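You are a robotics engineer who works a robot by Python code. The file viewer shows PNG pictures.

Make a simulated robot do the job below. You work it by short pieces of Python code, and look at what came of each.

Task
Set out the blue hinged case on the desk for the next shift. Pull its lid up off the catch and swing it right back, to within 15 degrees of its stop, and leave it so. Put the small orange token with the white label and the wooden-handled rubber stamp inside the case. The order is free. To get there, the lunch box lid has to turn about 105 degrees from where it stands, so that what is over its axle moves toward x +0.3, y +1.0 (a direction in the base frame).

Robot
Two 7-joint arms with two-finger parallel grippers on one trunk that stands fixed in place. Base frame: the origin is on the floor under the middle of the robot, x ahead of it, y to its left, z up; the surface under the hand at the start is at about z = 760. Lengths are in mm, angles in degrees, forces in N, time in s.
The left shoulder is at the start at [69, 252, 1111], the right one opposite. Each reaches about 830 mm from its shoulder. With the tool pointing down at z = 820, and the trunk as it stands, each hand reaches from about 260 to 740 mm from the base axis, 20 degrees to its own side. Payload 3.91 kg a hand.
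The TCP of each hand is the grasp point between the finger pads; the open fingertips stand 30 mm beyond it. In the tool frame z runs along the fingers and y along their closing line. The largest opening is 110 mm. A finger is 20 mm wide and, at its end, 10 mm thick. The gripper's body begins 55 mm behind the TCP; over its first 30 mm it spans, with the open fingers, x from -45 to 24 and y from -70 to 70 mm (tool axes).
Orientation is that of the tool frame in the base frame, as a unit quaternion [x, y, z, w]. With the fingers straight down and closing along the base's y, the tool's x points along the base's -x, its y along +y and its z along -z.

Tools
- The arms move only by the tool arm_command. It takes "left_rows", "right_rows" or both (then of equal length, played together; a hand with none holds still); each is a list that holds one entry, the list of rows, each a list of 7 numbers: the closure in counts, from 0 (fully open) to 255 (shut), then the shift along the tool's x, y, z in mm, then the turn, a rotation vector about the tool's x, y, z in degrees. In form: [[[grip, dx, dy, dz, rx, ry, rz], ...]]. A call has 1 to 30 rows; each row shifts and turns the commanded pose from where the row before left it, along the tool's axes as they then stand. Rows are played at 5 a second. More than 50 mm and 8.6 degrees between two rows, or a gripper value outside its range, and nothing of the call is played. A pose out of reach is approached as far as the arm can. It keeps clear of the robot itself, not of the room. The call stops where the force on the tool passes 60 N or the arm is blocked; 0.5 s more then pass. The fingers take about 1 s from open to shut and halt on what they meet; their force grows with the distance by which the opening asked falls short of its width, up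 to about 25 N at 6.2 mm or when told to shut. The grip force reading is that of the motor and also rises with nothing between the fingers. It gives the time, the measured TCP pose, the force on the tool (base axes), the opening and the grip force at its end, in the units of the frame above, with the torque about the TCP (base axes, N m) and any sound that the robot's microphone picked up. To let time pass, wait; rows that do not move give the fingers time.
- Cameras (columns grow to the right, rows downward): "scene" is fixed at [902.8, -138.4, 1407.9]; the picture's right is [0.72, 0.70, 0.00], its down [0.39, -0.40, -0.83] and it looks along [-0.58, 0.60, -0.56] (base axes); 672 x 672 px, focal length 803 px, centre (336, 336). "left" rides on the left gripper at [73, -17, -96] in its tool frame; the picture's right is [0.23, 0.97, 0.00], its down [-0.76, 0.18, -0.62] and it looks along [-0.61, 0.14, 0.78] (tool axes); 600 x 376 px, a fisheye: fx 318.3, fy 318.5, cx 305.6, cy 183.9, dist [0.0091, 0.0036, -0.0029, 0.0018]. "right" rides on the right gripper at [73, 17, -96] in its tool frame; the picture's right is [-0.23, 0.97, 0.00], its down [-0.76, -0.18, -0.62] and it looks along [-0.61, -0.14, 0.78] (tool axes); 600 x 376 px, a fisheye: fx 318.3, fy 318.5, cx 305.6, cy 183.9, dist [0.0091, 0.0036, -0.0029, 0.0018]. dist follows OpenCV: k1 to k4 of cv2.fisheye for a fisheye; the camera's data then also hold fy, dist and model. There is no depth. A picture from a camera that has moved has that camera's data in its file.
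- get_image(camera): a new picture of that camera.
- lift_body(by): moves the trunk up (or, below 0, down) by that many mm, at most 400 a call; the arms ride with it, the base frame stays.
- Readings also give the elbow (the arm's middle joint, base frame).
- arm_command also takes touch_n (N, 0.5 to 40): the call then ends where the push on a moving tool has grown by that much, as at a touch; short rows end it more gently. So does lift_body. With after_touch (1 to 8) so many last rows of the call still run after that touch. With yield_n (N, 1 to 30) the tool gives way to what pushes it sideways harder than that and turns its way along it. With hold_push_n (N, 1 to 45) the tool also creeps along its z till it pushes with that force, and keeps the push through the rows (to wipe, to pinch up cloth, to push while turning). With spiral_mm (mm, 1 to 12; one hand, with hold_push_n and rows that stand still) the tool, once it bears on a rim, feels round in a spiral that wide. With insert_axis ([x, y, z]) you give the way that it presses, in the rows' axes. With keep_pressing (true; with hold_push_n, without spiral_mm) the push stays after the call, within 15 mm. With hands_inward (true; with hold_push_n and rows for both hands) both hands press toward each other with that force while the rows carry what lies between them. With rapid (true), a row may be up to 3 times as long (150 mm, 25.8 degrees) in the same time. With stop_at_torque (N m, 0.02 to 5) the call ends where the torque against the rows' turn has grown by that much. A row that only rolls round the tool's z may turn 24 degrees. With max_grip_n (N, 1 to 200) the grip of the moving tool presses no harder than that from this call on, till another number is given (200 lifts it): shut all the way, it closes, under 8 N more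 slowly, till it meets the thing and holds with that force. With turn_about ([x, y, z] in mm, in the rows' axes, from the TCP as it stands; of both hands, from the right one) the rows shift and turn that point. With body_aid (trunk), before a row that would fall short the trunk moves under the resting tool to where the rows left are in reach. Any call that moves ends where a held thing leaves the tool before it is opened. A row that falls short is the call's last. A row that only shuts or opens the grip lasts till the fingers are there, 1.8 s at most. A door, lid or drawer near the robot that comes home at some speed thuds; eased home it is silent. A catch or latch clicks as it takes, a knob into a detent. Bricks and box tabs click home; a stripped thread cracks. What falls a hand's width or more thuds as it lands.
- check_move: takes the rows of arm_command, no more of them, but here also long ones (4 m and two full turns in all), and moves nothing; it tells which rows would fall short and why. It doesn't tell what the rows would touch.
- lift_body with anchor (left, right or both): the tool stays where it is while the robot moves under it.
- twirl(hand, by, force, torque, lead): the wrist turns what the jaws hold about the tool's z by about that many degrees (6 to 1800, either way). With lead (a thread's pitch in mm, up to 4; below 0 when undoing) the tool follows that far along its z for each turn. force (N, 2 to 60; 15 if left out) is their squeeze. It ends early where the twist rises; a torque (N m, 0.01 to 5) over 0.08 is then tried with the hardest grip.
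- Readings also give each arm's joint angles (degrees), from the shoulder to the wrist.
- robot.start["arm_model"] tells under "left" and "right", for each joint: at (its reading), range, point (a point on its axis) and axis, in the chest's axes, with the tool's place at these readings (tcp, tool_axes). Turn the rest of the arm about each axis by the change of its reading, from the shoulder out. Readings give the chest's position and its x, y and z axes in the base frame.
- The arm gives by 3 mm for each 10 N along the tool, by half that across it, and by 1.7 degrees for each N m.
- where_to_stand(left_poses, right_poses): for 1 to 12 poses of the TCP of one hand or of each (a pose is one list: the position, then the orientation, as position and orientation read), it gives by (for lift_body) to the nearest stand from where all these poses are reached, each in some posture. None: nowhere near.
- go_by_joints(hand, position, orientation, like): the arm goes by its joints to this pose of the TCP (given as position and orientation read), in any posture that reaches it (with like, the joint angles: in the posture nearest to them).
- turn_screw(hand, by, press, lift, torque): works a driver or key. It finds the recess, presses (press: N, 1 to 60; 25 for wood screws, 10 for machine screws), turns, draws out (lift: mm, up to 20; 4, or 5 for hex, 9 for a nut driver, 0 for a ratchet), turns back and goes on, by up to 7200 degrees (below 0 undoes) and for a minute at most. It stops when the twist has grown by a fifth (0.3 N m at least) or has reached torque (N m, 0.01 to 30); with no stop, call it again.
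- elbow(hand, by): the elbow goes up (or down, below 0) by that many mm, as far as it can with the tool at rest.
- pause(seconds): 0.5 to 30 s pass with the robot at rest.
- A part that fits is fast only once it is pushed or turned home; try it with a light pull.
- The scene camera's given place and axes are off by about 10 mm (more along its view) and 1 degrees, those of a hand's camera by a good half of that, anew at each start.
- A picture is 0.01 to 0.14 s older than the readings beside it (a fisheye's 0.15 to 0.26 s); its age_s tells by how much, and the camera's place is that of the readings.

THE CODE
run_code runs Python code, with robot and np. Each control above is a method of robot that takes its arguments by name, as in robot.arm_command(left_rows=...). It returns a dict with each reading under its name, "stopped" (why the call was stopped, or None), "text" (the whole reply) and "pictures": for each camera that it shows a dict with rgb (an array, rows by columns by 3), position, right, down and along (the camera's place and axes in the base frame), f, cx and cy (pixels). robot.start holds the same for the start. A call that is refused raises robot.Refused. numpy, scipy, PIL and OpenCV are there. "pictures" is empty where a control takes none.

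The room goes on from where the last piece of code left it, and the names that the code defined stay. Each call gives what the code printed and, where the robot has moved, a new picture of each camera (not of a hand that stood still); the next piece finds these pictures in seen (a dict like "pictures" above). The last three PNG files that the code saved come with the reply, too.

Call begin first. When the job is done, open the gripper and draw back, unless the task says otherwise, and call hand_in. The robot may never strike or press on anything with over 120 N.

Request:
begin()

```text
The code runs in /workdir/runs/start0.
time: 0.0
left_position: [350.4, 507.8, 1172.7]
left_orientation: [0.0, 1.0, 0.001, 0.001]
left_ft_force: [0.5, 0.2, -0.5]
left_torque: [0.0, -0.03, 0.0]
left_opening: 109.9
left_finger_force: 0.1
left_joint angles: [43.6, 118.9, 4.6, 100.3, 122.1, -103.4, 11.6]
left_elbow: [54.4, 541.7, 1275.3]
right_position: [425.0, 74.8, 1117.1]
right_orientation: [0.0, 1.0, -0.001, 0.0]
right_ft_force: [0.2, -0.4, 0.7]
right_torque: [-0.03, 0.0, 0.0]
right_opening: 110.1
right_finger_force: 0.0
right_joint angles: [132.7, -2.0, -71.3, 82.2, -78.1, 109.4, -91.4]
right_elbow: [391.1, -211.8, 1199.6]
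trunk travel left (down, up): [-375.0, 139.0]
chest position: [51.2, -0.8, 1120.6]
chest axes: [[0.8749, 0.0, -0.4843], [0.0, 1.0, 0.0], [0.4843, 0.0, 0.8749]]
at 0 s; pictures: scene, right, left
```

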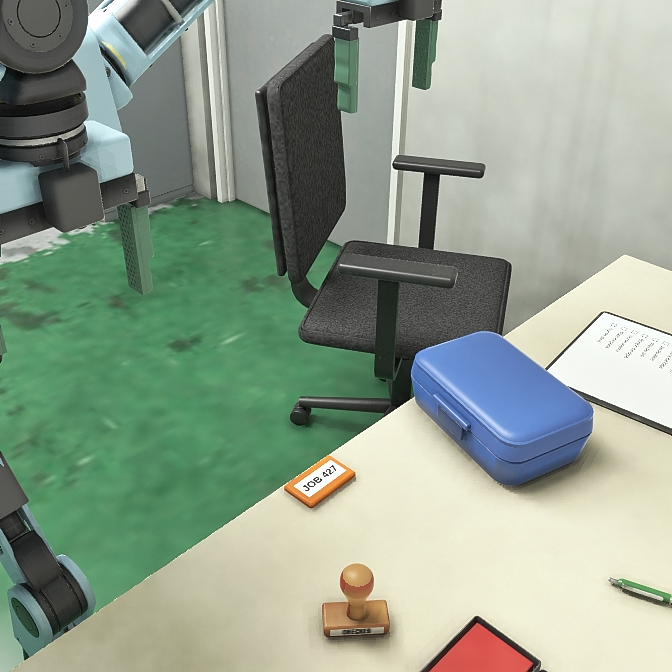

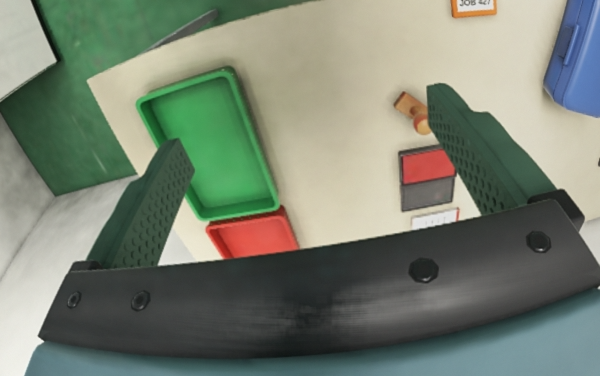

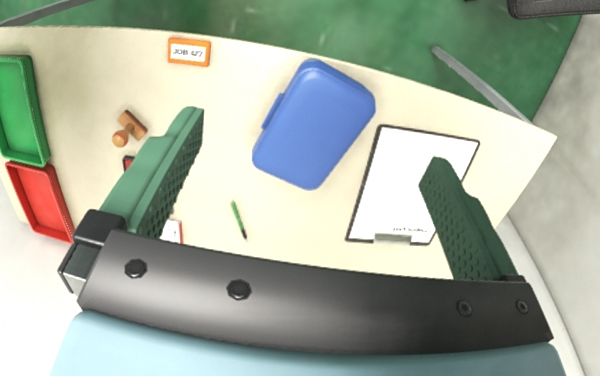

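```python
import cv2, json
from PIL import Image
from scipy.spatial.transform import Rotation as R
print(robot.start.keys())
for k,p in robot.start['pictures'].items():
    print(k,{kk:vv for kk,vv in p.items() if kk!='rgb'})
print(robot.start['arm_model'])
def save(p,name,box=None,s=2):
    im=Image.fromarray(p['rgb'])
    if box: im=im.crop(box)
    im=im.resize((int(im.width*s),int(im.height*s)),Image.LANCZOS); im.save(name)
P0=robot.start['pictures']
save(P0['scene'],'a.png',(380,300,620,510),5)
save(P0['left'],'b.png',(100,20,420,220),4)
save(P0['scene'],'c.png',(260,430,440,660),5)
```

```text
dict_keys(['stopped', 'text', 'time', 'left_position', 'left_orientation', 'left_ft_force', 'left_torque', 'left_opening', 'left_finger_force', 'left_joint angles', 'left_elbow', 'right_position', 'right_orientation', 'right_ft_force', 'right_torque', 'right_opening', 'right_finger_force', 'right_joint angles', 'right_elbow', 'trunk travel left (down, up)', 'chest position', 'chest axes', 'pictures', 'arm_model'])
scene {'position': array([ 902.8, -138.4, 1407.9]), 'right': array([0.7179, 0.6961, 0.    ]), 'down': array([ 0.389 , -0.4012, -0.8293]), 'along': array([-0.5773,  0.5953, -0.5589]), 'f': 803.0, 'cx': 336.0, 'cy': 336.0, 'age_s': 0.048}
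right {'position': array([ 352.6,   91.7, 1212.5]), 'right': array([0.2274, 0.9738, 0.0016]), 'down': array([ 0.761 , -0.1787,  0.6236]), 'along': array([ 0.6076, -0.1405, -0.7817]), 'f': 318.3, 'cx': 305.6, 'cy': 183.9, 'fy': 318.5, 'dist': array([ 0.0091,  0.0036, -0.0029,  0.0018]), 'model': 'fisheye', 'age_s': 0.153}
left {'position': array([ 278.5,  491.9, 1267.5]), 'right': array([-0.2302,  0.9731, -0.0015]), 'down': array([0.7604, 0.1808, 0.6238]), 'along': array([ 0.6073,  0.1424, -0.7815]), 'f': 318.3, 'cx': 305.6, 'cy': 183.9, 'fy': 318.5, 'dist': array([ 0.0091,  0.0036, -0.0029,  0.0018]), 'model': 'fisheye', 'age_s': 0.203}
{'left': {'at': [43.6, 118.86, 4.65, 100.27, 122.05, -103.36, 11.64], 'range': [[-66.0, 170.0], [-23.0, 147.0], [-147.0, 147.0], [2.0, 144.0], [-164.0, 164.0], [-115.0, 115.0], [-172.0, 172.0]], 'point': [[20.0, 182.0, 0.0], [20.0, 252.0, 0.0], [-13.2, 339.4, 34.9], [-70.6, 542.3, 138.5], [-5.9, 548.8, 218.1], [144.8, 508.2, 356.9], [171.5, 508.2, 308.8]], 'axis': [[0.0, -1.0, 0.0], [0.7241, 0.0, 0.6897], [0.3329, -0.8758, -0.3495], [0.6607, 0.481, -0.5762], [-0.7214, 0.1946, -0.6646], [-0.1747, -0.9798, -0.0973], [-0.4853, -0.0003, 0.8744]], 'slides': [False, False, False, False, False, False, False], 'tcp': [237.0, 508.2, 190.8], 'tool_axes': [[-0.8744, -0.0018, -0.4853], [-0.0017, 1.0, -0.0006], [0.4853, 0.0003, -0.8744]]}, 'right': {'at': [132.74, -2.02, -71.31, 82.24, -78.12, 109.42, -91.42], 'range': [[-66.0, 170.0], [-23.0, 147.0], [-147.0, 147.0], [2.0, 144.0], [-164.0, 164.0], [-115.0, 115.0], [-172.0, 172.0]], 'point': [[20.0, -182.0, 0.0], [20.0, -252.0, 0.0], [93.3, -248.5, 67.7], [257.0, -211.9, 232.1], [266.0, -122.0, 281.1], [236.6, 74.9, 344.2], [263.3, 74.9, 296.1]], 'axis': [[0.0, -1.0, 0.0], [0.6786, 0.0, -0.7345], [0.734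, 0.0352, 0.6782], [-0.6346, -0.3202, 0.7034], [-0.1406, 0.9428, 0.3023], [-0.8744, 0.025, -0.4846], [0.4848, 0.0, -0.8746]], 'slides': [False, False, False, False, False, False, False], 'tcp': [328.8, 74.9, 178.1], 'tool_axes': [[-0.8746, 0.0003, -0.4848], [0.0002, 1.0, 0.0001], [0.4848, 0.0, -0.8746]]}}
at 0 s; pictures: a.png, b.png, c.png
```

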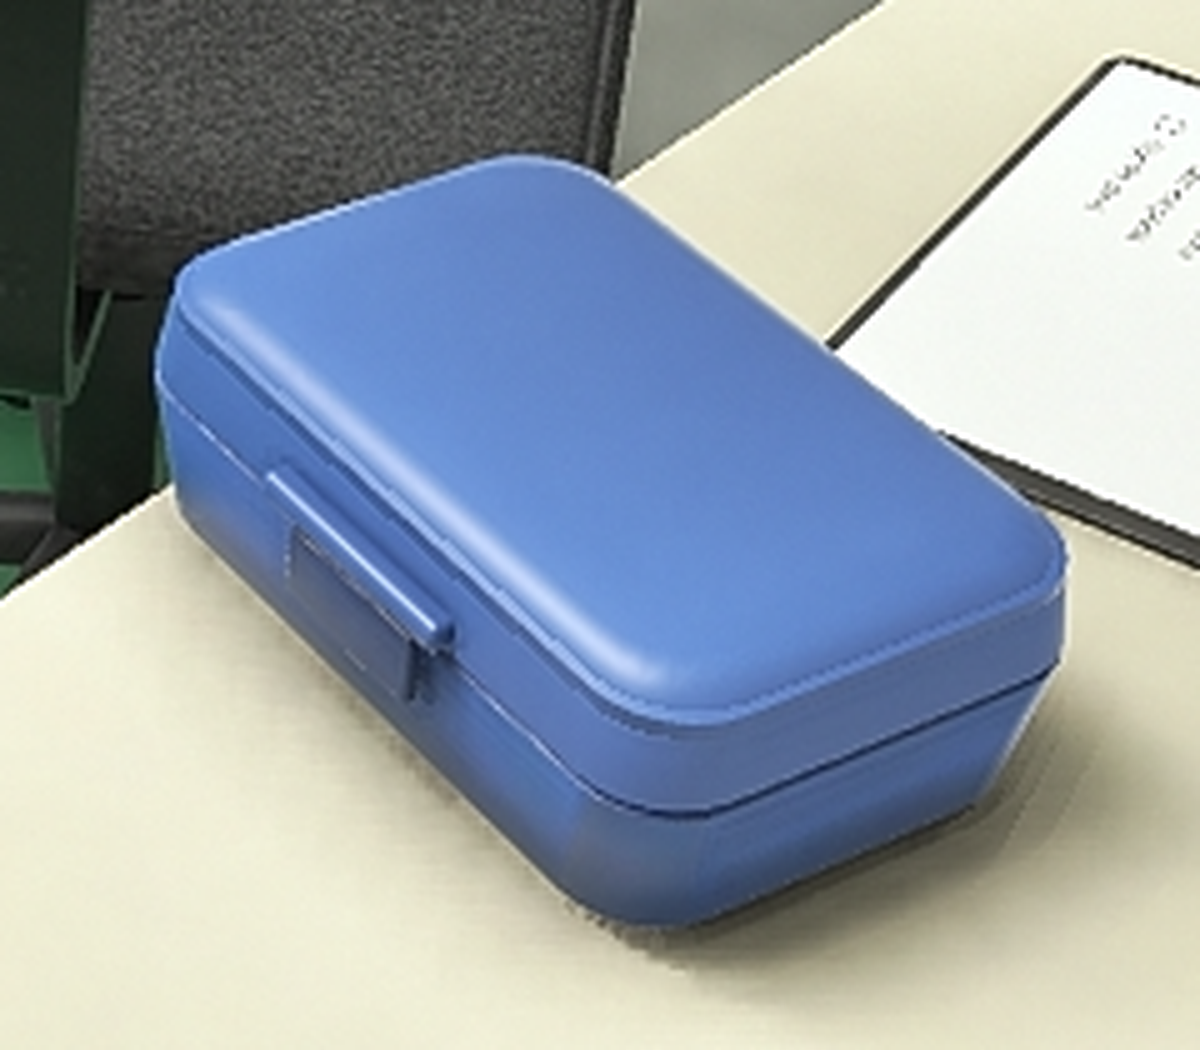

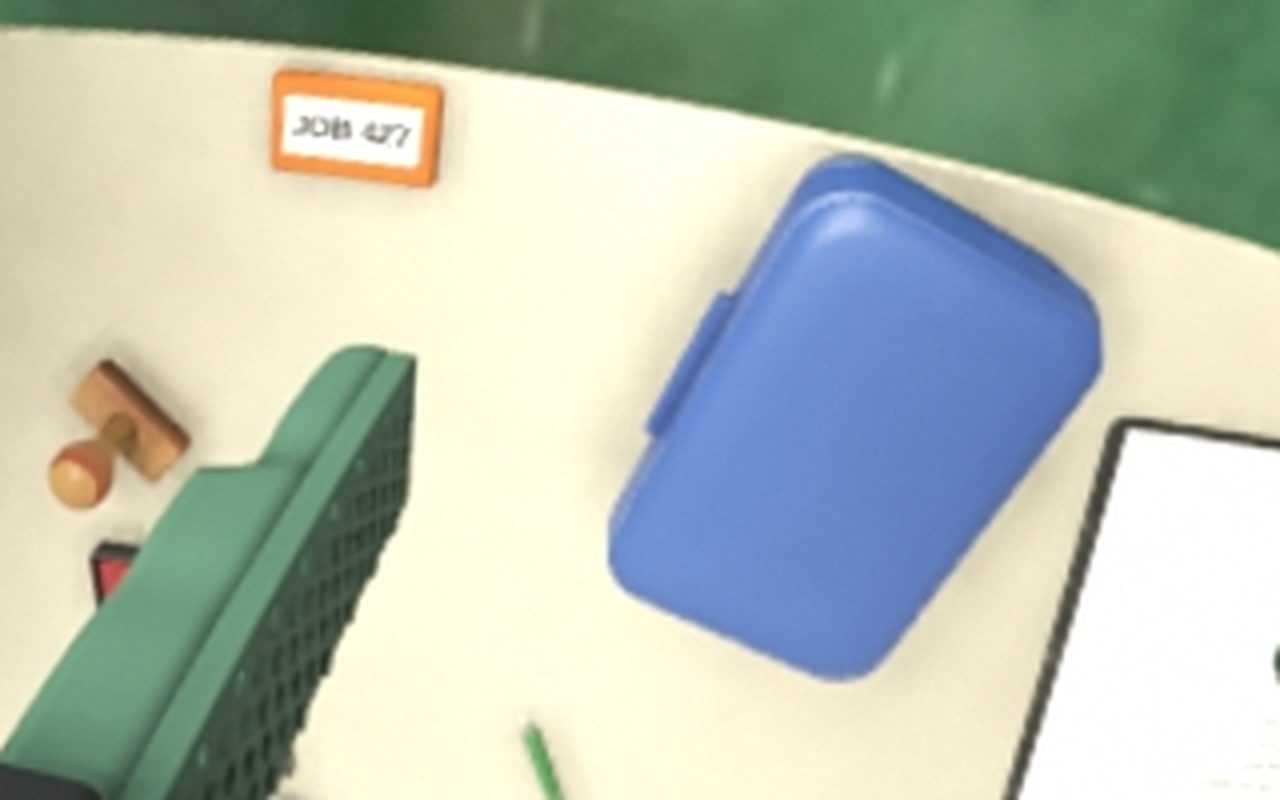

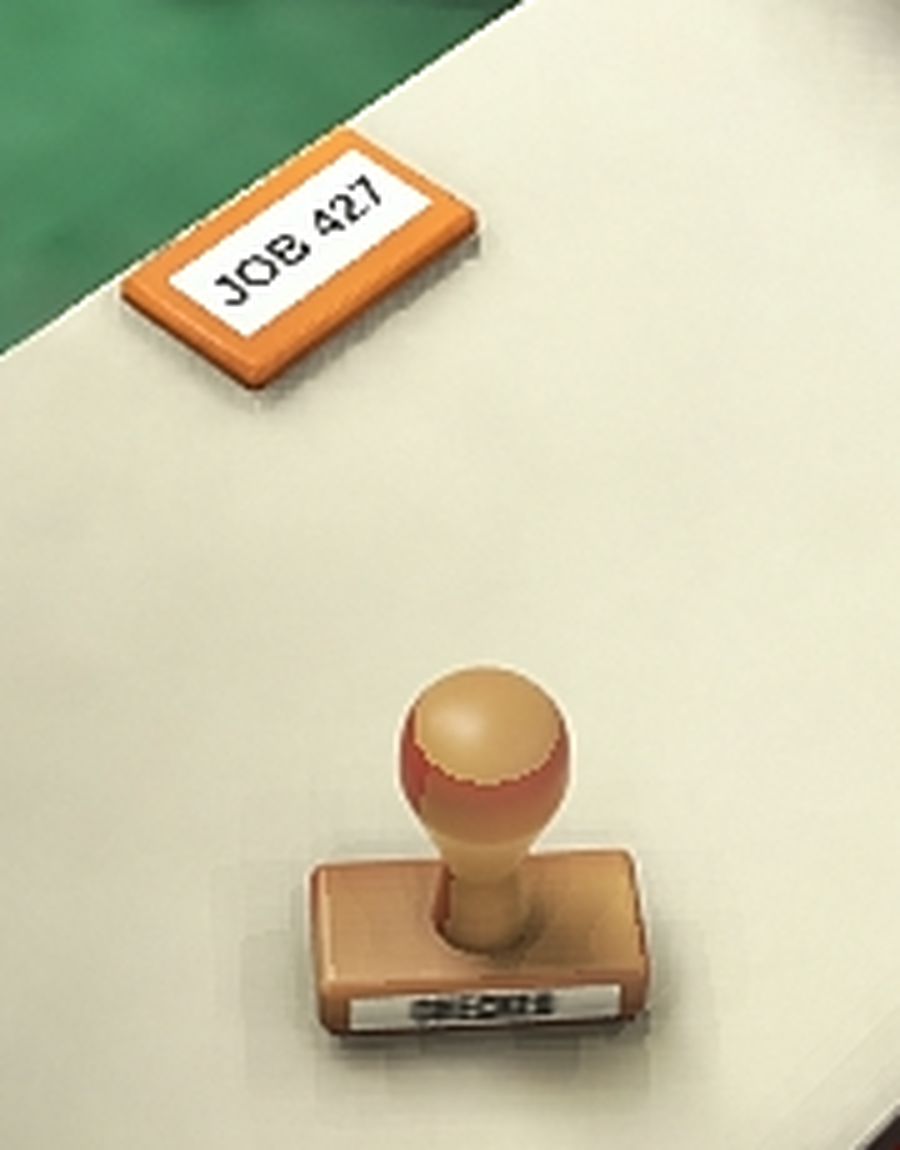

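```python
def ray(p,u,v):
    if p.get('model')=='fisheye':
        K=np.array([[p['f'],0,p['cx']],[0,p['fy'],p['cy']],[0,0,1.]])
        xd=(u-p['cx'])/p['f']; yd=(v-p['cy'])/p['fy']; td=np.hypot(xd,yd); th=td; k=p['dist']
        for _ in range(20):
            th=td/(1+k[0]*th**2+k[1]*th**4+k[2]*th**6+k[3]*th**8)
        d=np.array([np.sin(th)*xd/td,np.sin(th)*yd/td,np.cos(th)])
    else:
        d=np.array([(u-p['cx'])/p['f'],(v-p['cy'])/p['f'],1.])
    w=d[0]*np.array(p['right'])+d[1]*np.array(p['down'])+d[2]*np.array(p['along'])
    return np.array(p['position'],float),w/np.linalg.norm(w)
def proj(p,X):
    d=np.array(X,float)-p['position']; c=np.array([d@p['right'],d@p['down'],d@p['along']])
    if p.get('model')=='fisheye':
        r=np.hypot(c[0],c[1]); th=np.arctan2(r,c[2]); k=p['dist']
        td=th*(1+k[0]*th**2+k[1]*th**4+k[2]*th**6+k[3]*th**8)
        return np.array([p['cx']+p['f']*td*c[0]/r,p['cy']+p['fy']*td*c[1]/r])
    return np.array([p['cx']+p['f']*c[0]/c[2],p['cy']+p['f']*c[1]/c[2]])
def onz(p,u,v,z):
    o,d=ray(p,u,v); return o+d*(z-o[2])/d[2]
def tri(*obs):
    A=np.zeros((3,3));b=np.zeros(3);rs=[]
    for p,u,v in obs:
        o,d=ray(p,u,v);M=np.eye(3)-np.outer(d,d);A+=M;b+=M@o;rs.append((o,M))
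    X=np.linalg.solve(A,b); return X.round(1),[round(float(np.linalg.norm(M@(X-o))),1) for o,M in rs]
np.set_printoptions(precision=1,suppress=True)
S,L,Rr=P0['scene'],P0['left'],P0['right']
sa=lambda x,y:(S,380+x/5,300+y/5); lb=lambda x,y:(L,100+x/4,20+y/4); sc=lambda x,y:(S,260+x/5,430+y/5)
print('token')
for a,b in [((122,290),(275,72)),((345,127),(441,88)),((477,212),(435,184)),((258,378),(273,167))]:
    print(tri(sc(*a),lb(*b)), onz(*sc(*a),766), onz(*lb(*b),766))
print('lip',tri(sa(268,478),lb(718,295)),tri(sa(440,635),lb(650,432)))
print('knob',tri(sc(486,750),lb(80,475),(Rr,423,125)))
print('stamp corners',tri(sc(315,868),lb(105,362)),tri(sc(633,853),lb(188,440)))
print('pen',tri((S,610,579),lb(527,718)))
print('clip corner',tri(sa(1118,58),lb(1118,422)))
```

```text
token
(array([417.4, 290.8, 768.2]), [7.8, 7.8]) [409.8 287.2 766. ] [423.4 295.7 766. ]
(array([415.1, 363.4, 768.5]), [7.4, 7.4]) [408.1 359.9 766. ] [421.  368.1 766. ]
(array([456.3, 365.1, 768.1]), [7.9, 7.9]) [449.8 360.6 766. ] [462.7 370.2 766. ]
(array([458.7, 292.9, 769.3]), [7.9, 7.9]) [450.7 289.6 766. ] [465.5 297.3 766. ]
lip (array([464.3, 490.7, 814. ]), [6.7, 6.7]) (array([528.1, 474.3, 813.7]), [7.8, 7.8])
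knob (array([592.1, 216.9, 822.9]), [6.3, 10.7, 6.7])
stamp corners (array([561.4, 209.2, 775.5]), [9.2, 9.2]) (array([599.3, 253.4, 773.6]), [6.9, 6.9])
pen (array([736.8, 434. , 767. ]), [8.6, 8.6])
clip corner (array([514.9, 691.9, 837.9]), [47.8, 47.8])
at 0 s; pictures: none, as the robot has not moved
```

```python
st=dict(robot.start); grip={'left':0,'right':0}
def upd(r):
    for k,v in r.items():
        if k not in('pictures','text'): st[k]=v
    return r
def pose(h): return np.array(st[h+'_position'],float), R.from_quat(st[h+'_orientation'])
def ori(z,y=None,x=None):
    z=np.array(z,float);z/=np.linalg.norm(z)
    if y is not None:
        y=np.array(y,float);y-=z*(y@z);y/=np.linalg.norm(y);x=np.cross(y,z)
    else:
        x=np.array(x,float);x-=z*(x@z);x/=np.linalg.norm(x);y=np.cross(z,x)
    return R.from_matrix(np.c_[x,y,z])
def down(yaw): return R.from_euler('z',yaw,degrees=True)*R.from_quat([0,1,0,0])
def mkrows(h,wps,step=40,ang=7.5,g=None,start=None):
    p,q=start or pose(h); rows=[]; g=grip[h] if g is None else g
    for P,Q in wps:
        P=np.array(P,float); Q=q if Q is None else Q
        rv=(q.inv()*Q).as_rotvec(); n=max(1,int(np.ceil(np.linalg.norm(P-p)/step)),int(np.ceil(np.degrees(np.linalg.norm(rv))/ang)))
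        dp=(P-p)/n
        for i in range(n):
            rows.append([g]+list(map(float,q.inv().apply(dp)))+list(map(float,np.degrees(rv/n))))
            q=q*R.from_rotvec(rv/n)
        p=P
    return rows
def rep(h,r):
    p,q=pose(h); m=q.as_matrix()
    print(h,'t',st['time'],'pos',p,'z',np.round(m[:,2],3).tolist(),'y',np.round(m[:,1],3).tolist(),'F',st[h+'_ft_force'],'T',st[h+'_torque'],'open',st[h+'_opening'],'gf',st[h+'_finger_force'],'stop',r.get('stopped'))
    ex=[l for l in r['text'].split('\n') if not any(l.startswith(s) for s in('left_','right_','time','trunk','chest'))]
    if ex: print('   ',ex)
def move(h,P,Q=None,step=40,ang=7.5,g=None,wps=None,still=0,**kw):
    rows=mkrows(h,wps or [(P,Q)],step,ang,g)
    if g is not None: grip[h]=g
    rows+= [[grip[h],0,0,0,0,0,0]]*still
    while rows:
        r=upd(robot.arm_command(**{h+'_rows':[rows[:30]]},**kw)); rows=rows[30:]
        if r['stopped']: break
    rep(h,r); return r
def chk(h,wps,start=None):
    rows=mkrows(h,wps,step=150,ang=25)
    r=robot.check_move(**{h+'_rows':[rows]}); print(r['text']); return r
def setgrip(h,g,n=1,**kw):
    grip[h]=g; r=upd(robot.arm_command(**{h+'_rows':[[[g,0,0,0,0,0,0]]*n]},**kw)); rep(h,r); return r
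views=[]
def snap(cam):
    r=robot.get_image(camera=cam); p=r['pictures'][cam]; 
    if cam!='scene': p['tcp']=pose(cam)
    p['cam']=cam; views.append(p); return p
chk('left',[((480,560,1000),down(-15))])
chk('right',[((480,330,980),down(75))])
```

```text
every row is in reach
right hand would fall short: row 1, 2, 3, 4 (row 1: the arm would meet the robot's body; short by 8.0 mm and 2.0 degrees; no clear posture reaches the last pose from here; with body_aid the robot looks for a place from which the rows are in reach)
at 0 s; pictures: scene
```

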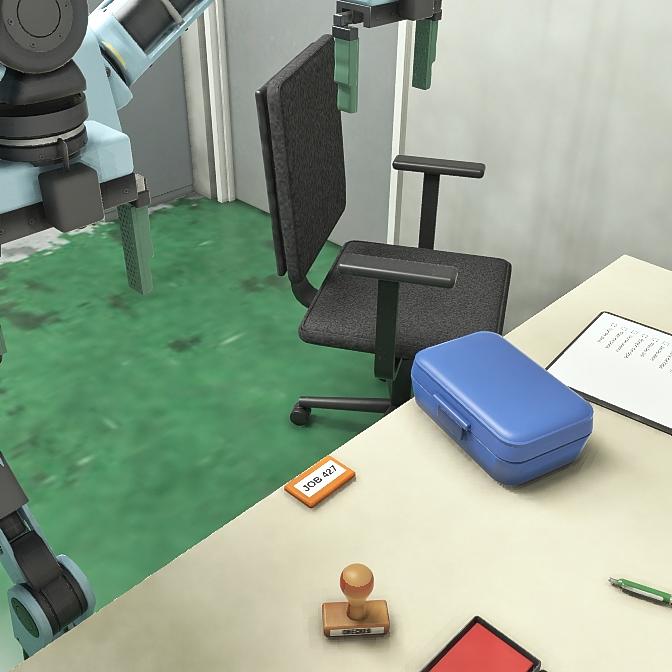

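```python
L0=dict(L);L0['tcp']=pose('left');L0['cam']='left';views.append(L0)
move('left',(440,520,1000),down(-15),still=2)
v1=snap('left'); save(v1,'a.png',None,2)
chk('left',[((470,420,980),down(30))])
chk('left',[((470,420,980),down(75))])
```

```text
left t 1.6 pos [ 439.   520.5 1002.6] z [-0.004, -0.001, -1.0] y [0.254, 0.967, -0.002] F [-1.0, -0.3, 0.0] T [0.06, -0.03, -0.01] open 109.9 gf 0.1 stop None
    ["left joints allow a turn about the tool's z of: [170.0, -200.0]"]
every row is in reach
every row is in reach
at 2 s; pictures: scene, left, a.png
```

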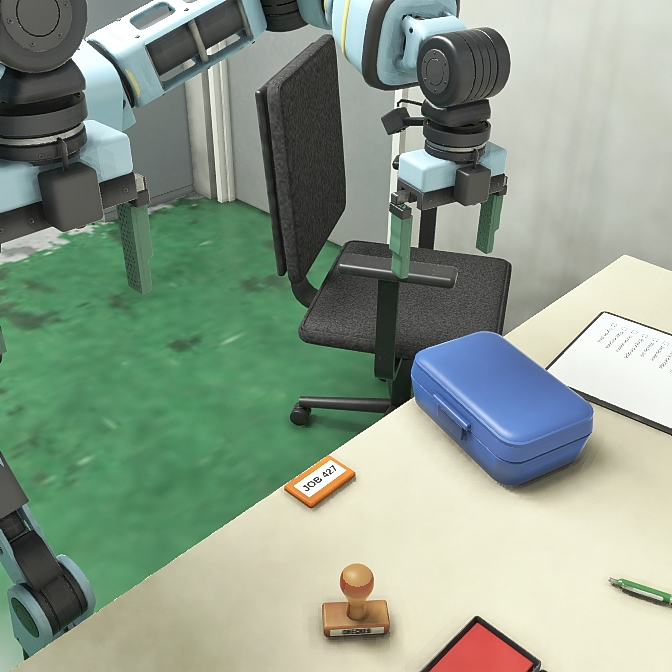

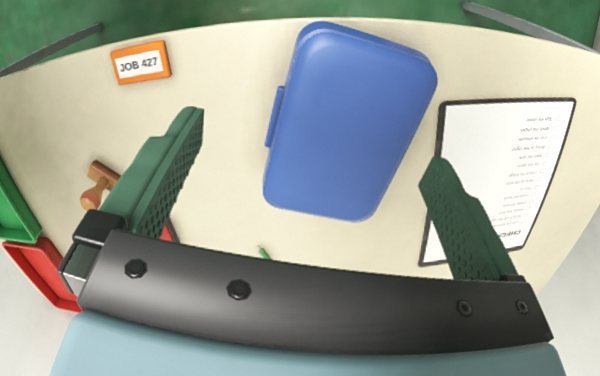

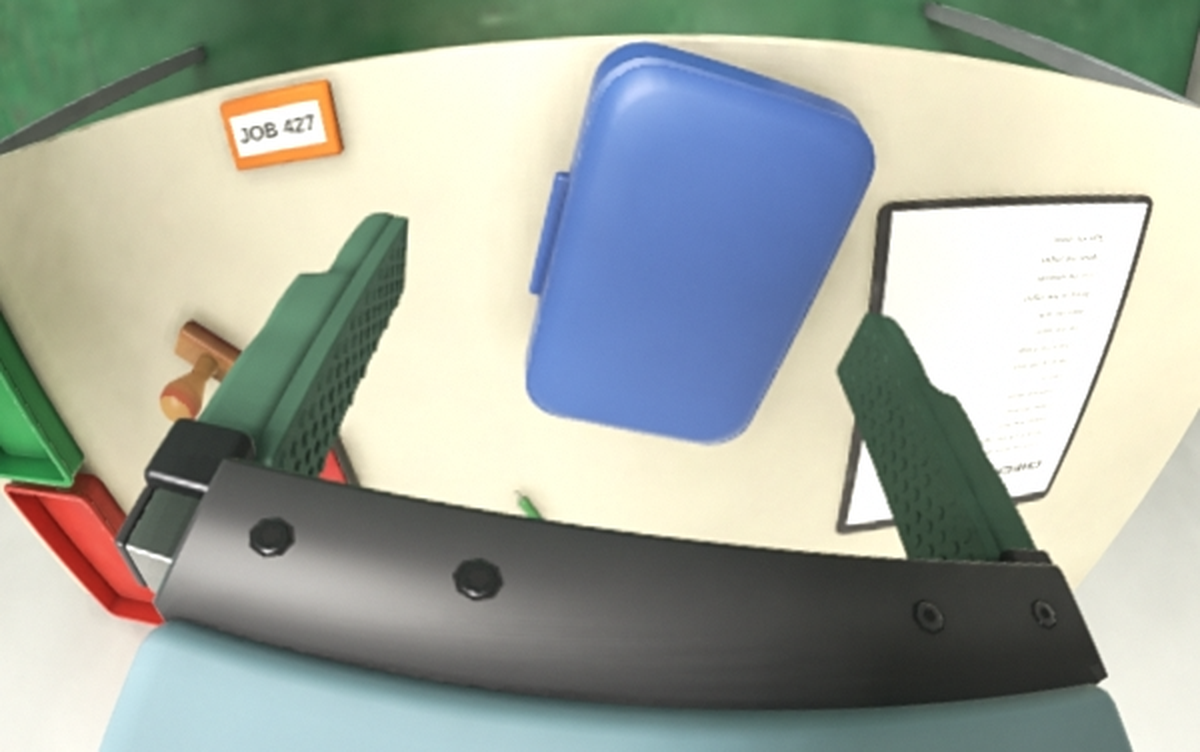

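```python
move('right',(400,-150,1100),down(0))
move('left',(470,400,960),down(30),still=2)
v2=snap('left'); save(v2,'a.png',None,2)
move('left',(470,380,900),down(70),still=2)
v3=snap('left'); save(v3,'b.png',None,2)
```

```text
right t 3.4 pos [ 401.4 -149.6 1100.3] z [0.002, -0.002, -1.0] y [0.0, 1.0, -0.002] F [-0.7, 0.5, 0.1] T [-0.01, 0.0, 0.0] open 110.1 gf 0.1 stop None
    ["right joints allow a turn about the tool's z of: [280.0, -70.0]"]
left t 5.4 pos [473.3 400.5 959.1] z [-0.001, 0.004, -1.0] y [-0.497, 0.868, 0.004] F [0.1, 0.1, 0.2] T [-0.01, -0.04, 0.01] open 109.9 gf 0.0 stop None
    ["left joints allow a turn about the tool's z of: [230.0, -130.0]"]
left t 7.2 pos [468.  377.1 900.2] z [0.003, -0.005, -1.0] y [-0.939, 0.343, -0.005] F [-0.6, -0.1, 0.7] T [-0.02, 0.02, 0.02] open 109.9 gf 0.1 stop None
    ["left joints allow a turn about the tool's z of: [280.0, -80.0]"]
at 7 s; pictures: scene, right, left, a.png, b.png
```

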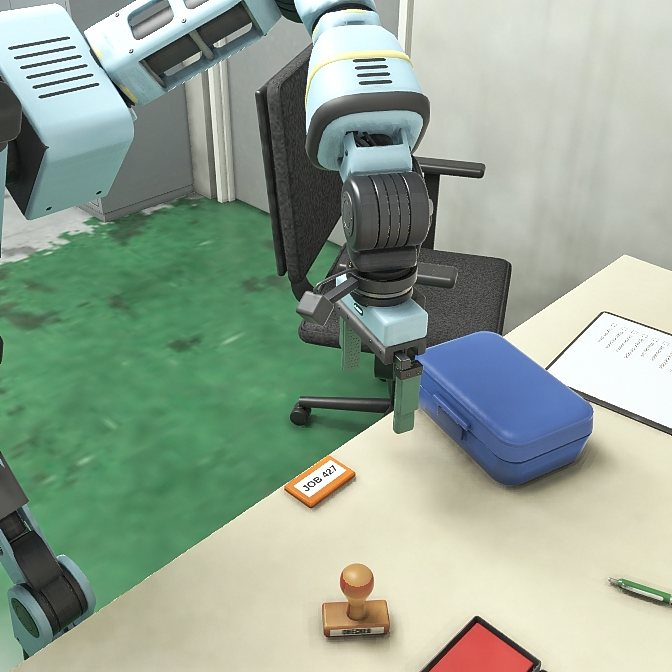

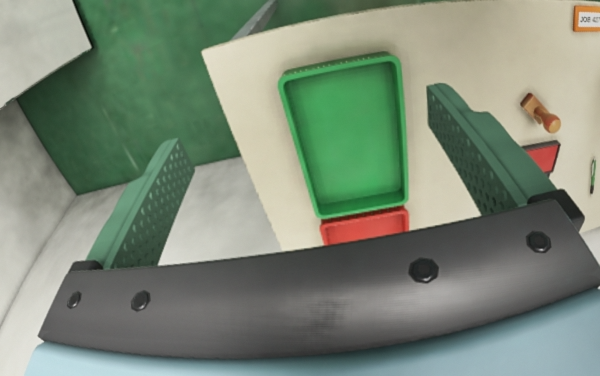

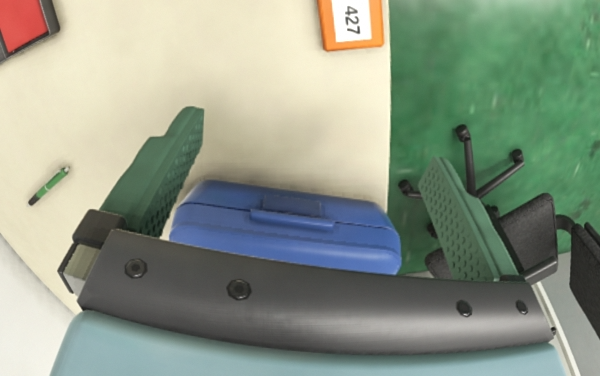

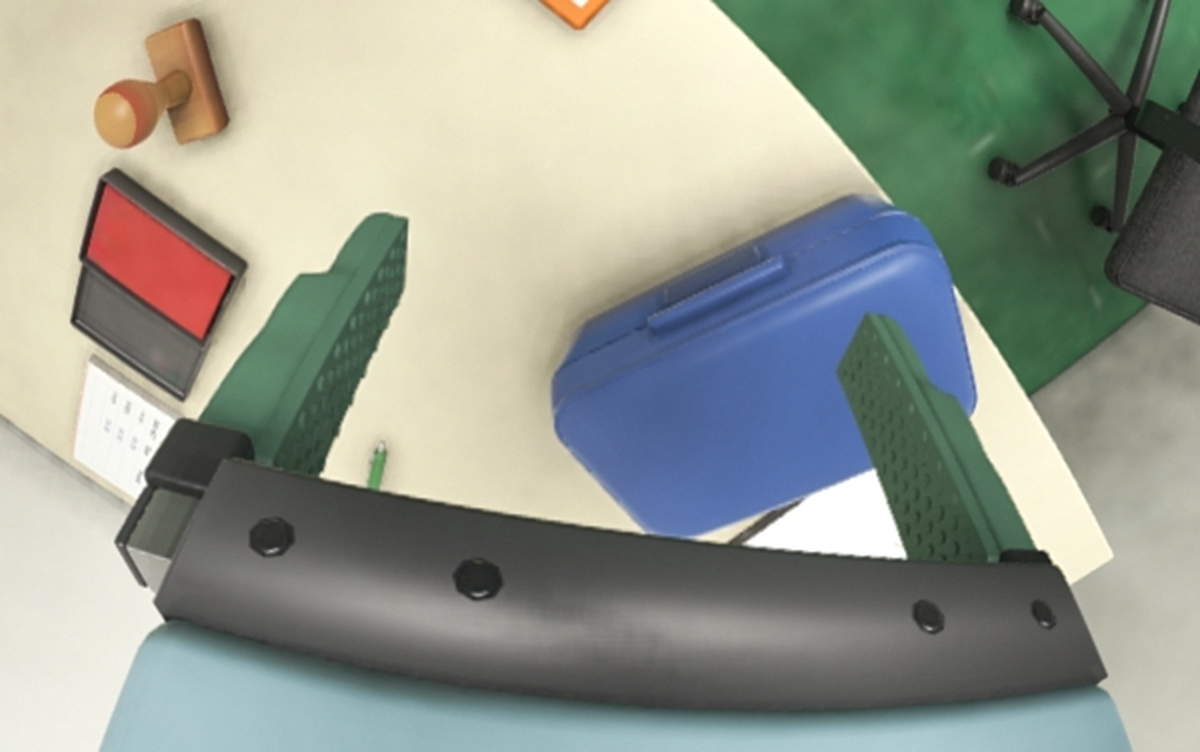

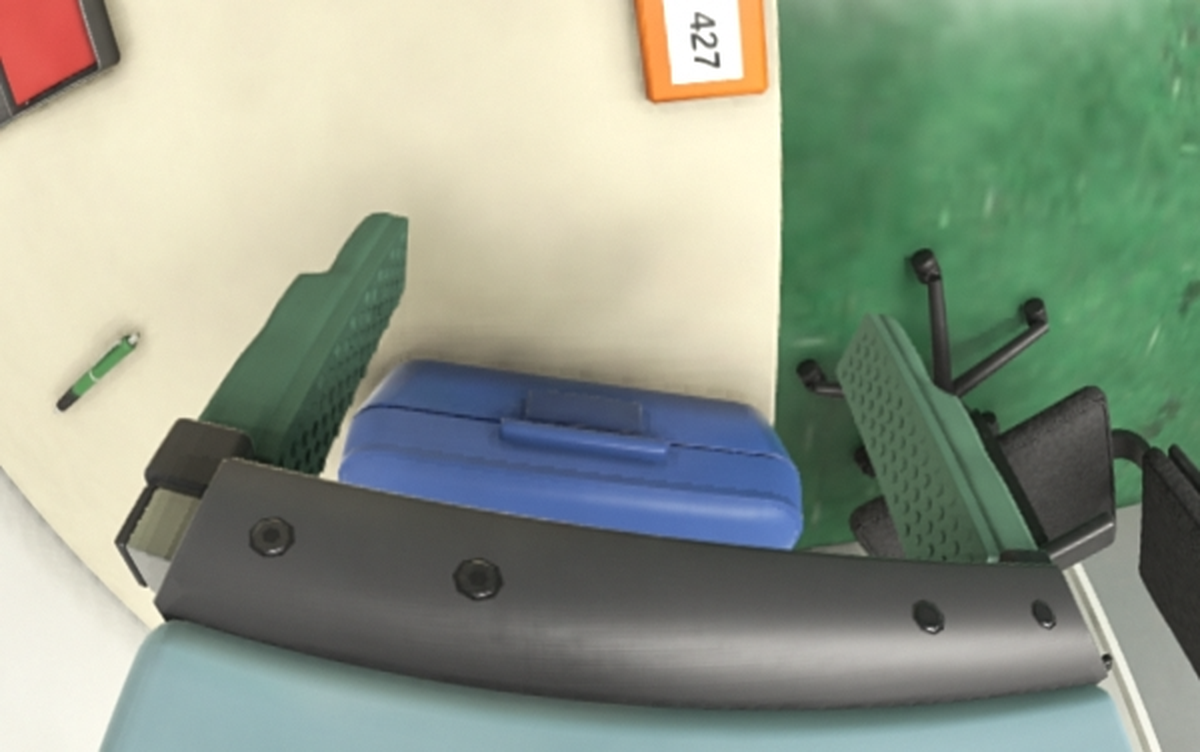

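```python
n=np.array([0.26,0.966,0]); a=np.array([0.966,-0.26,0]); Z=np.array([0,0,1.])
def tiltn(t,xsign=-1):
    t=np.radians(t); z=np.sin(t)*n-np.cos(t)*Z
    return ori(z,x=xsign*(np.cos(t)*n+np.sin(t)*Z))
lip=np.array([498,484,814.])
wp=[(lip-n*75+Z*60,tiltn(20)),(lip-n*60+Z*20,tiltn(30))]
chk('left',wp)
q=down(75).as_quat().tolist()
for pos in [(500,470,820),(580,480,800),(430,500,820)]:
  for Q in [down(75),tiltn(45),tiltn(70)]:
    r=robot.where_to_stand(right_poses=[list(pos)+Q.as_quat().tolist()]); print(pos,r['text'])
```

```text
every row is in reach
(500, 470, 820) by: None
(500, 470, 820) by: None
(500, 470, 820) by: None
(580, 480, 800) by: None
(580, 480, 800) by: None
(580, 480, 800) by: None
(430, 500, 820) by: None
(430, 500, 820) by: None
(430, 500, 820) by: None
at 7 s; pictures: scene
```

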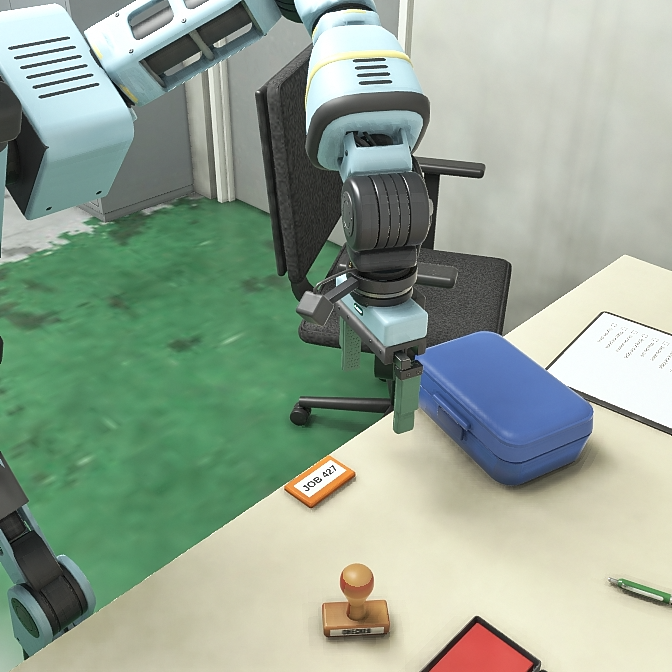

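```python
move('left',None,wps=wp,step=25,ang=5,still=3)
v4=snap('left'); save(v4,'a.png',(140,60,480,280),4)
```

```text
left t 9.8 pos [485.  426.2 833.1] z [0.133, 0.484, -0.865] y [-0.965, 0.261, -0.002] F [-0.3, 0.7, 0.4] T [0.0, -0.03, 0.01] open 109.9 gf 0.0 stop None
    ["left joints allow a turn about the tool's z of: [310.0, -30.0]"]
at 10 s; pictures: scene, left, a.png
```

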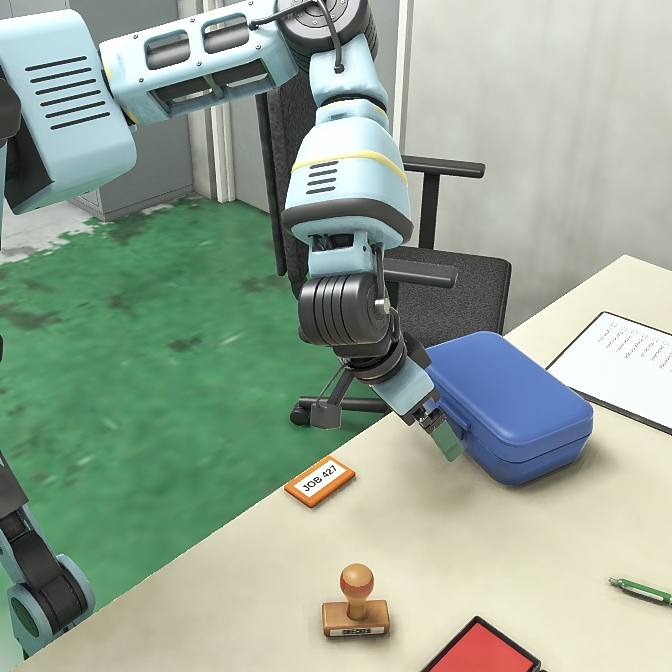

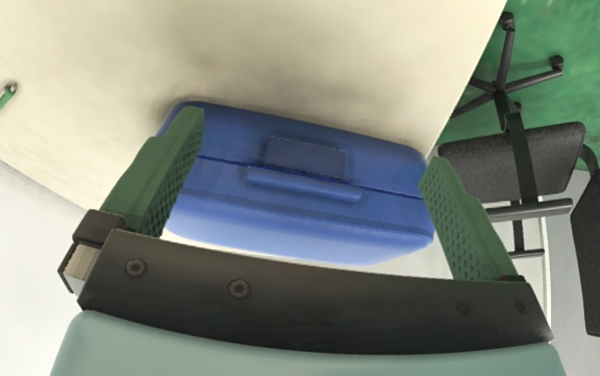

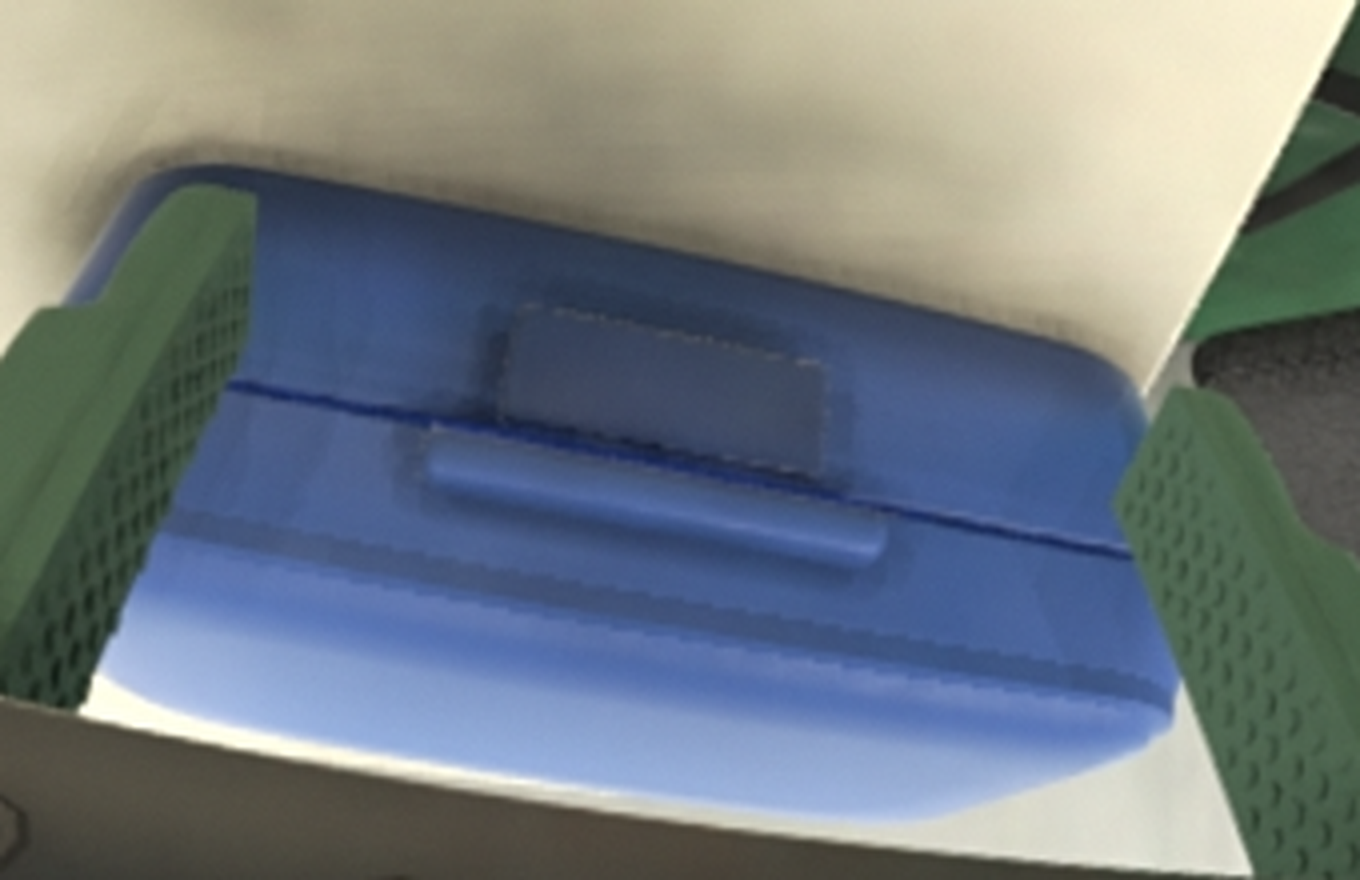

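```python
print('wheel',onz(S,300,415,30),'seat corner',onz(S,305,338,470),'arm',onz(S,345,265,660), 'back', onz(S,262,92,950))
def tilta(t):
    t=np.radians(t); z=np.sin(t)*a-np.cos(t)*Z
    return ori(z,x=-(np.cos(t)*a+np.sin(t)*Z))
wp=[(lip-n*70+Z*110,tiltn(10)),(lip-n*40-a*120+Z*110,down(-15)),(lip-a*150-n*5+Z*60,tilta(30)),(lip-a*150-n*5+Z*5,tilta(45))]
chk('left',wp)
print(st['left_joint angles'],st['left_elbow'])
```

```text
wheel [-326.1  990.2   30. ] seat corner [-107.1  810.3  470. ] arm [-27.  845.2 660. ] back [-233.6  835.9  950. ]
every row is in reach
[-30.8, 134.7, 25.6, 110.2, 72.2, -65.5, 139.7] [290.1, 478.6, 1214.2]
at 10 s; pictures: scene
```

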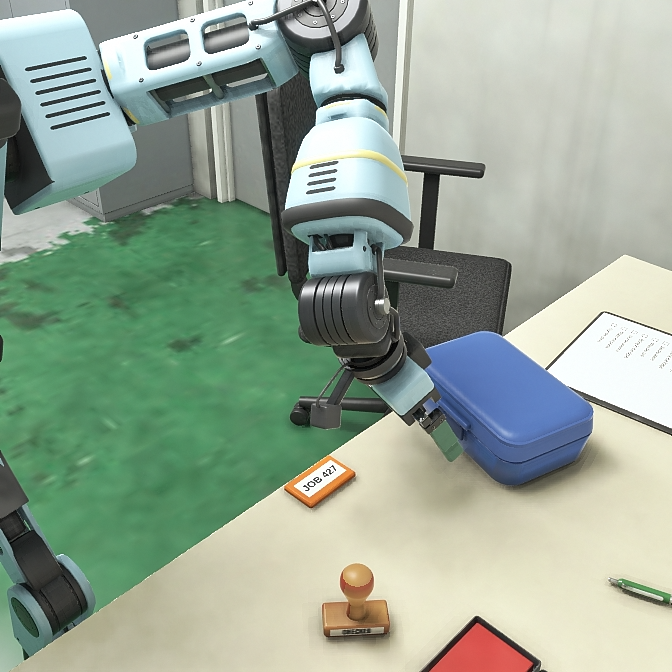

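```python
move('left',None,wps=wp[:3],step=30,ang=6,still=3)
v5=snap('left'); save(v5,'a.png',None,2)
move('left',None,wps=wp[3:],step=20,ang=5,still=3)
v6=snap('left'); save(v6,'b.png',(200,100,480,290),5)
```

```text
left t 15.7 pos [347.6 518.9 876.7] z [0.479, -0.126, -0.869] y [0.254, 0.967, -0.0] F [-0.5, -0.5, 1.0] T [-0.01, 0.0, -0.03] open 109.9 gf 0.2 stop None
    ["left joints allow a turn about the tool's z of: [160.0, -200.0]"]
left t 17.2 pos [353.3 517.9 816.5] z [0.684, -0.182, -0.707] y [0.259, 0.966, 0.002] F [0.0, -0.1, -0.5] T [-0.05, 0.03, 0.0] open 109.9 gf 0.1 stop None
    ["left joints allow a turn about the tool's z of: [150.0, -230.0]"]
at 17 s; pictures: scene, left, a.png, b.png
```

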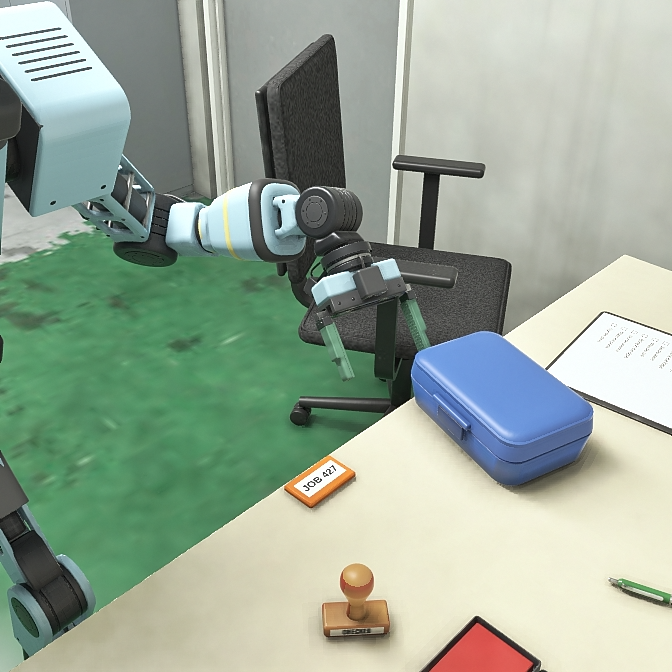

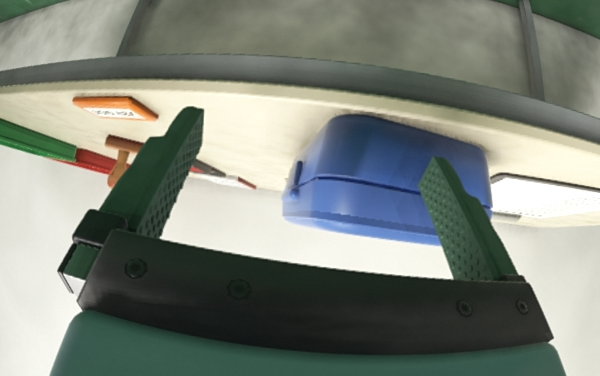

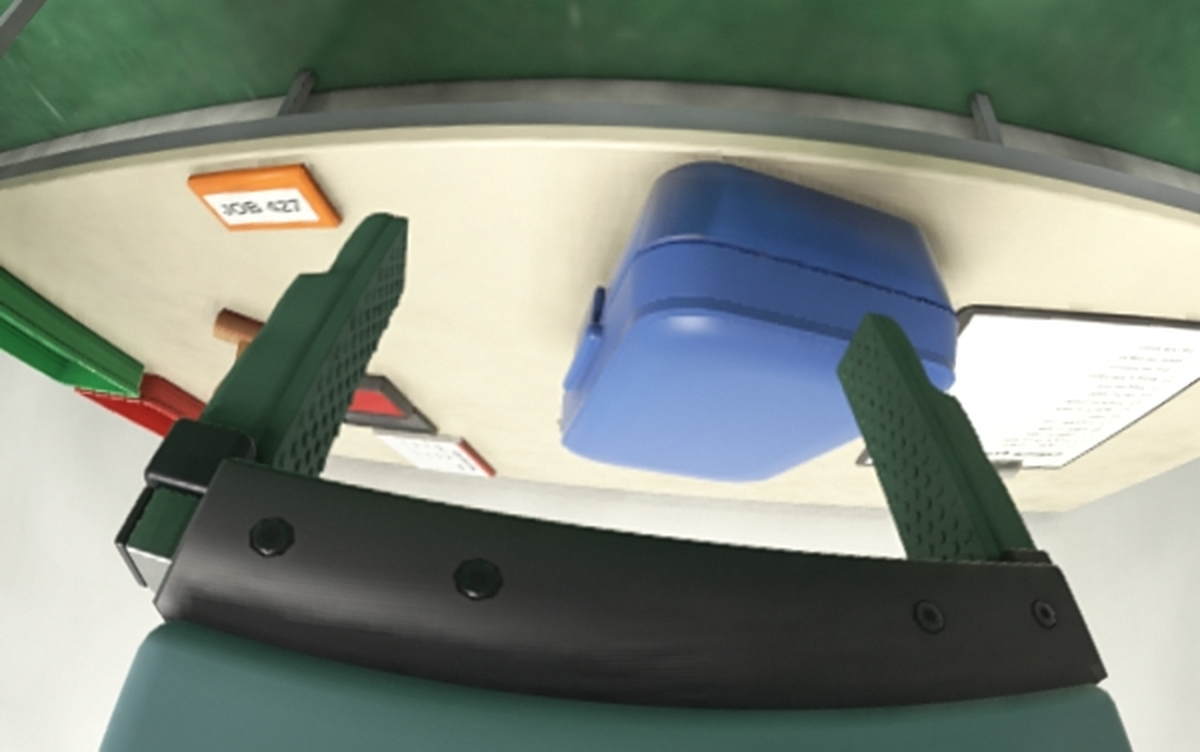

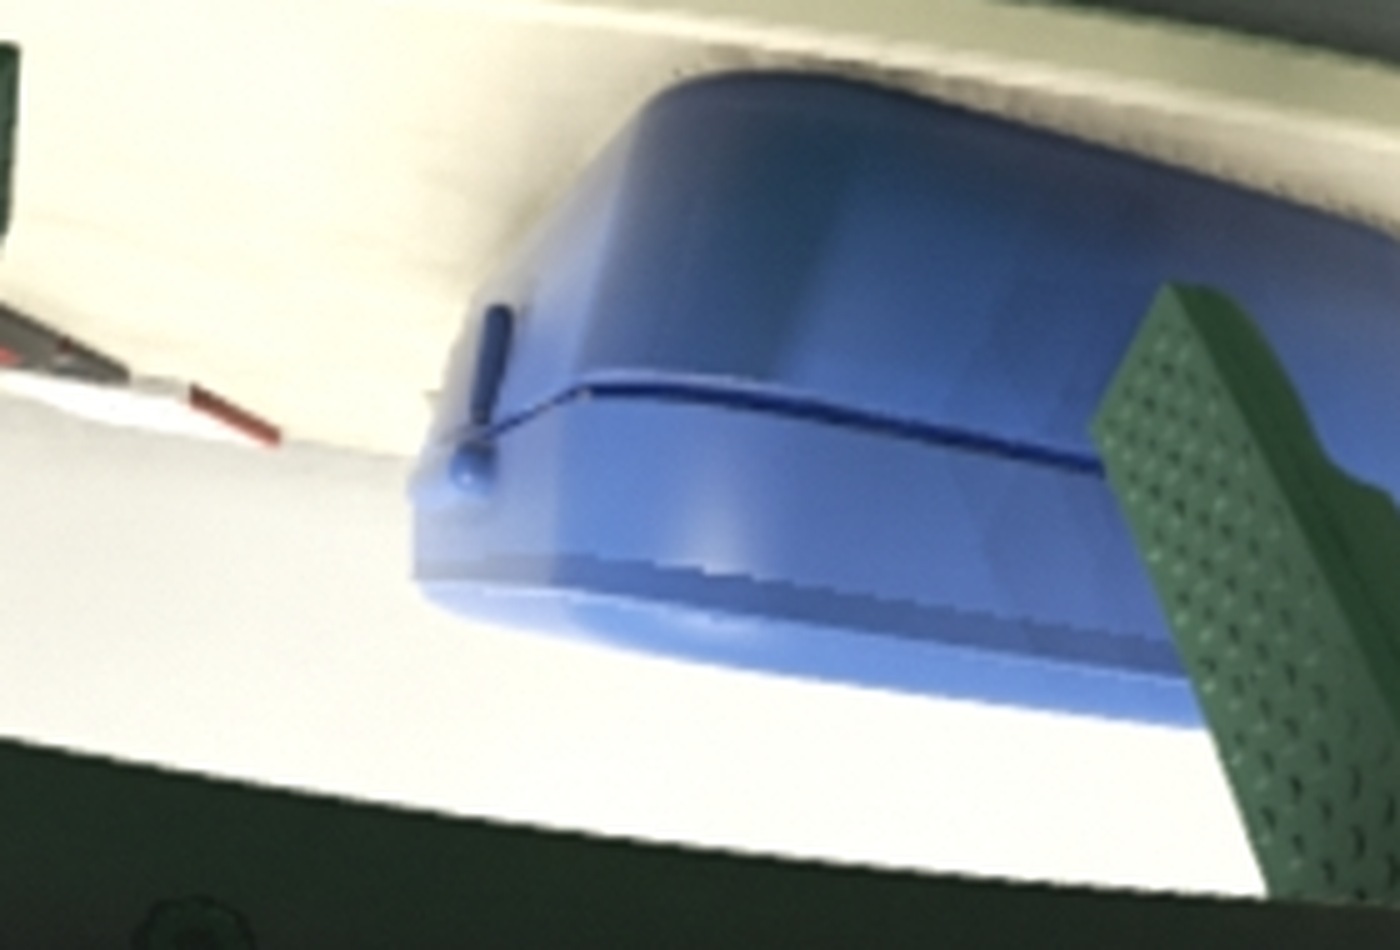

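```python
move('left',lip-a*135-n*(-17+40)+Z*0,tilta(45),step=15,still=3)
v7=snap('left'); save(v7,'a.png',(240,110,440,250),7)
move('left',None,wps=[(lip-a*165-n*20+Z*0,tilta(45)),(lip-a*165+n*150+Z*0,tilta(45))],step=25,still=3)
v8=snap('left'); save(v8,'b.png',(160,90,400,260),6)
```

```text
left t 18.3 pos [362.8 495.2 814.3] z [0.688, -0.192, -0.7] y [0.267, 0.964, -0.002] F [0.3, -0.1, -0.1] T [0.01, 0.04, -0.03] open 109.9 gf 0.1 stop None
    ["left joints allow a turn about the tool's z of: [160.0, -230.0]"]
left t 20.8 pos [378.  672.1 815.2] z [0.678, -0.183, -0.712] y [0.26, 0.966, -0.001] F [0.3, 0.4, 0.0] T [0.01, -0.03, -0.02] open 109.9 gf 0.1 stop None
    ["left joints allow a turn about the tool's z of: [120.0, -230.0]"]
at 21 s; pictures: scene, left, a.png, b.png
```

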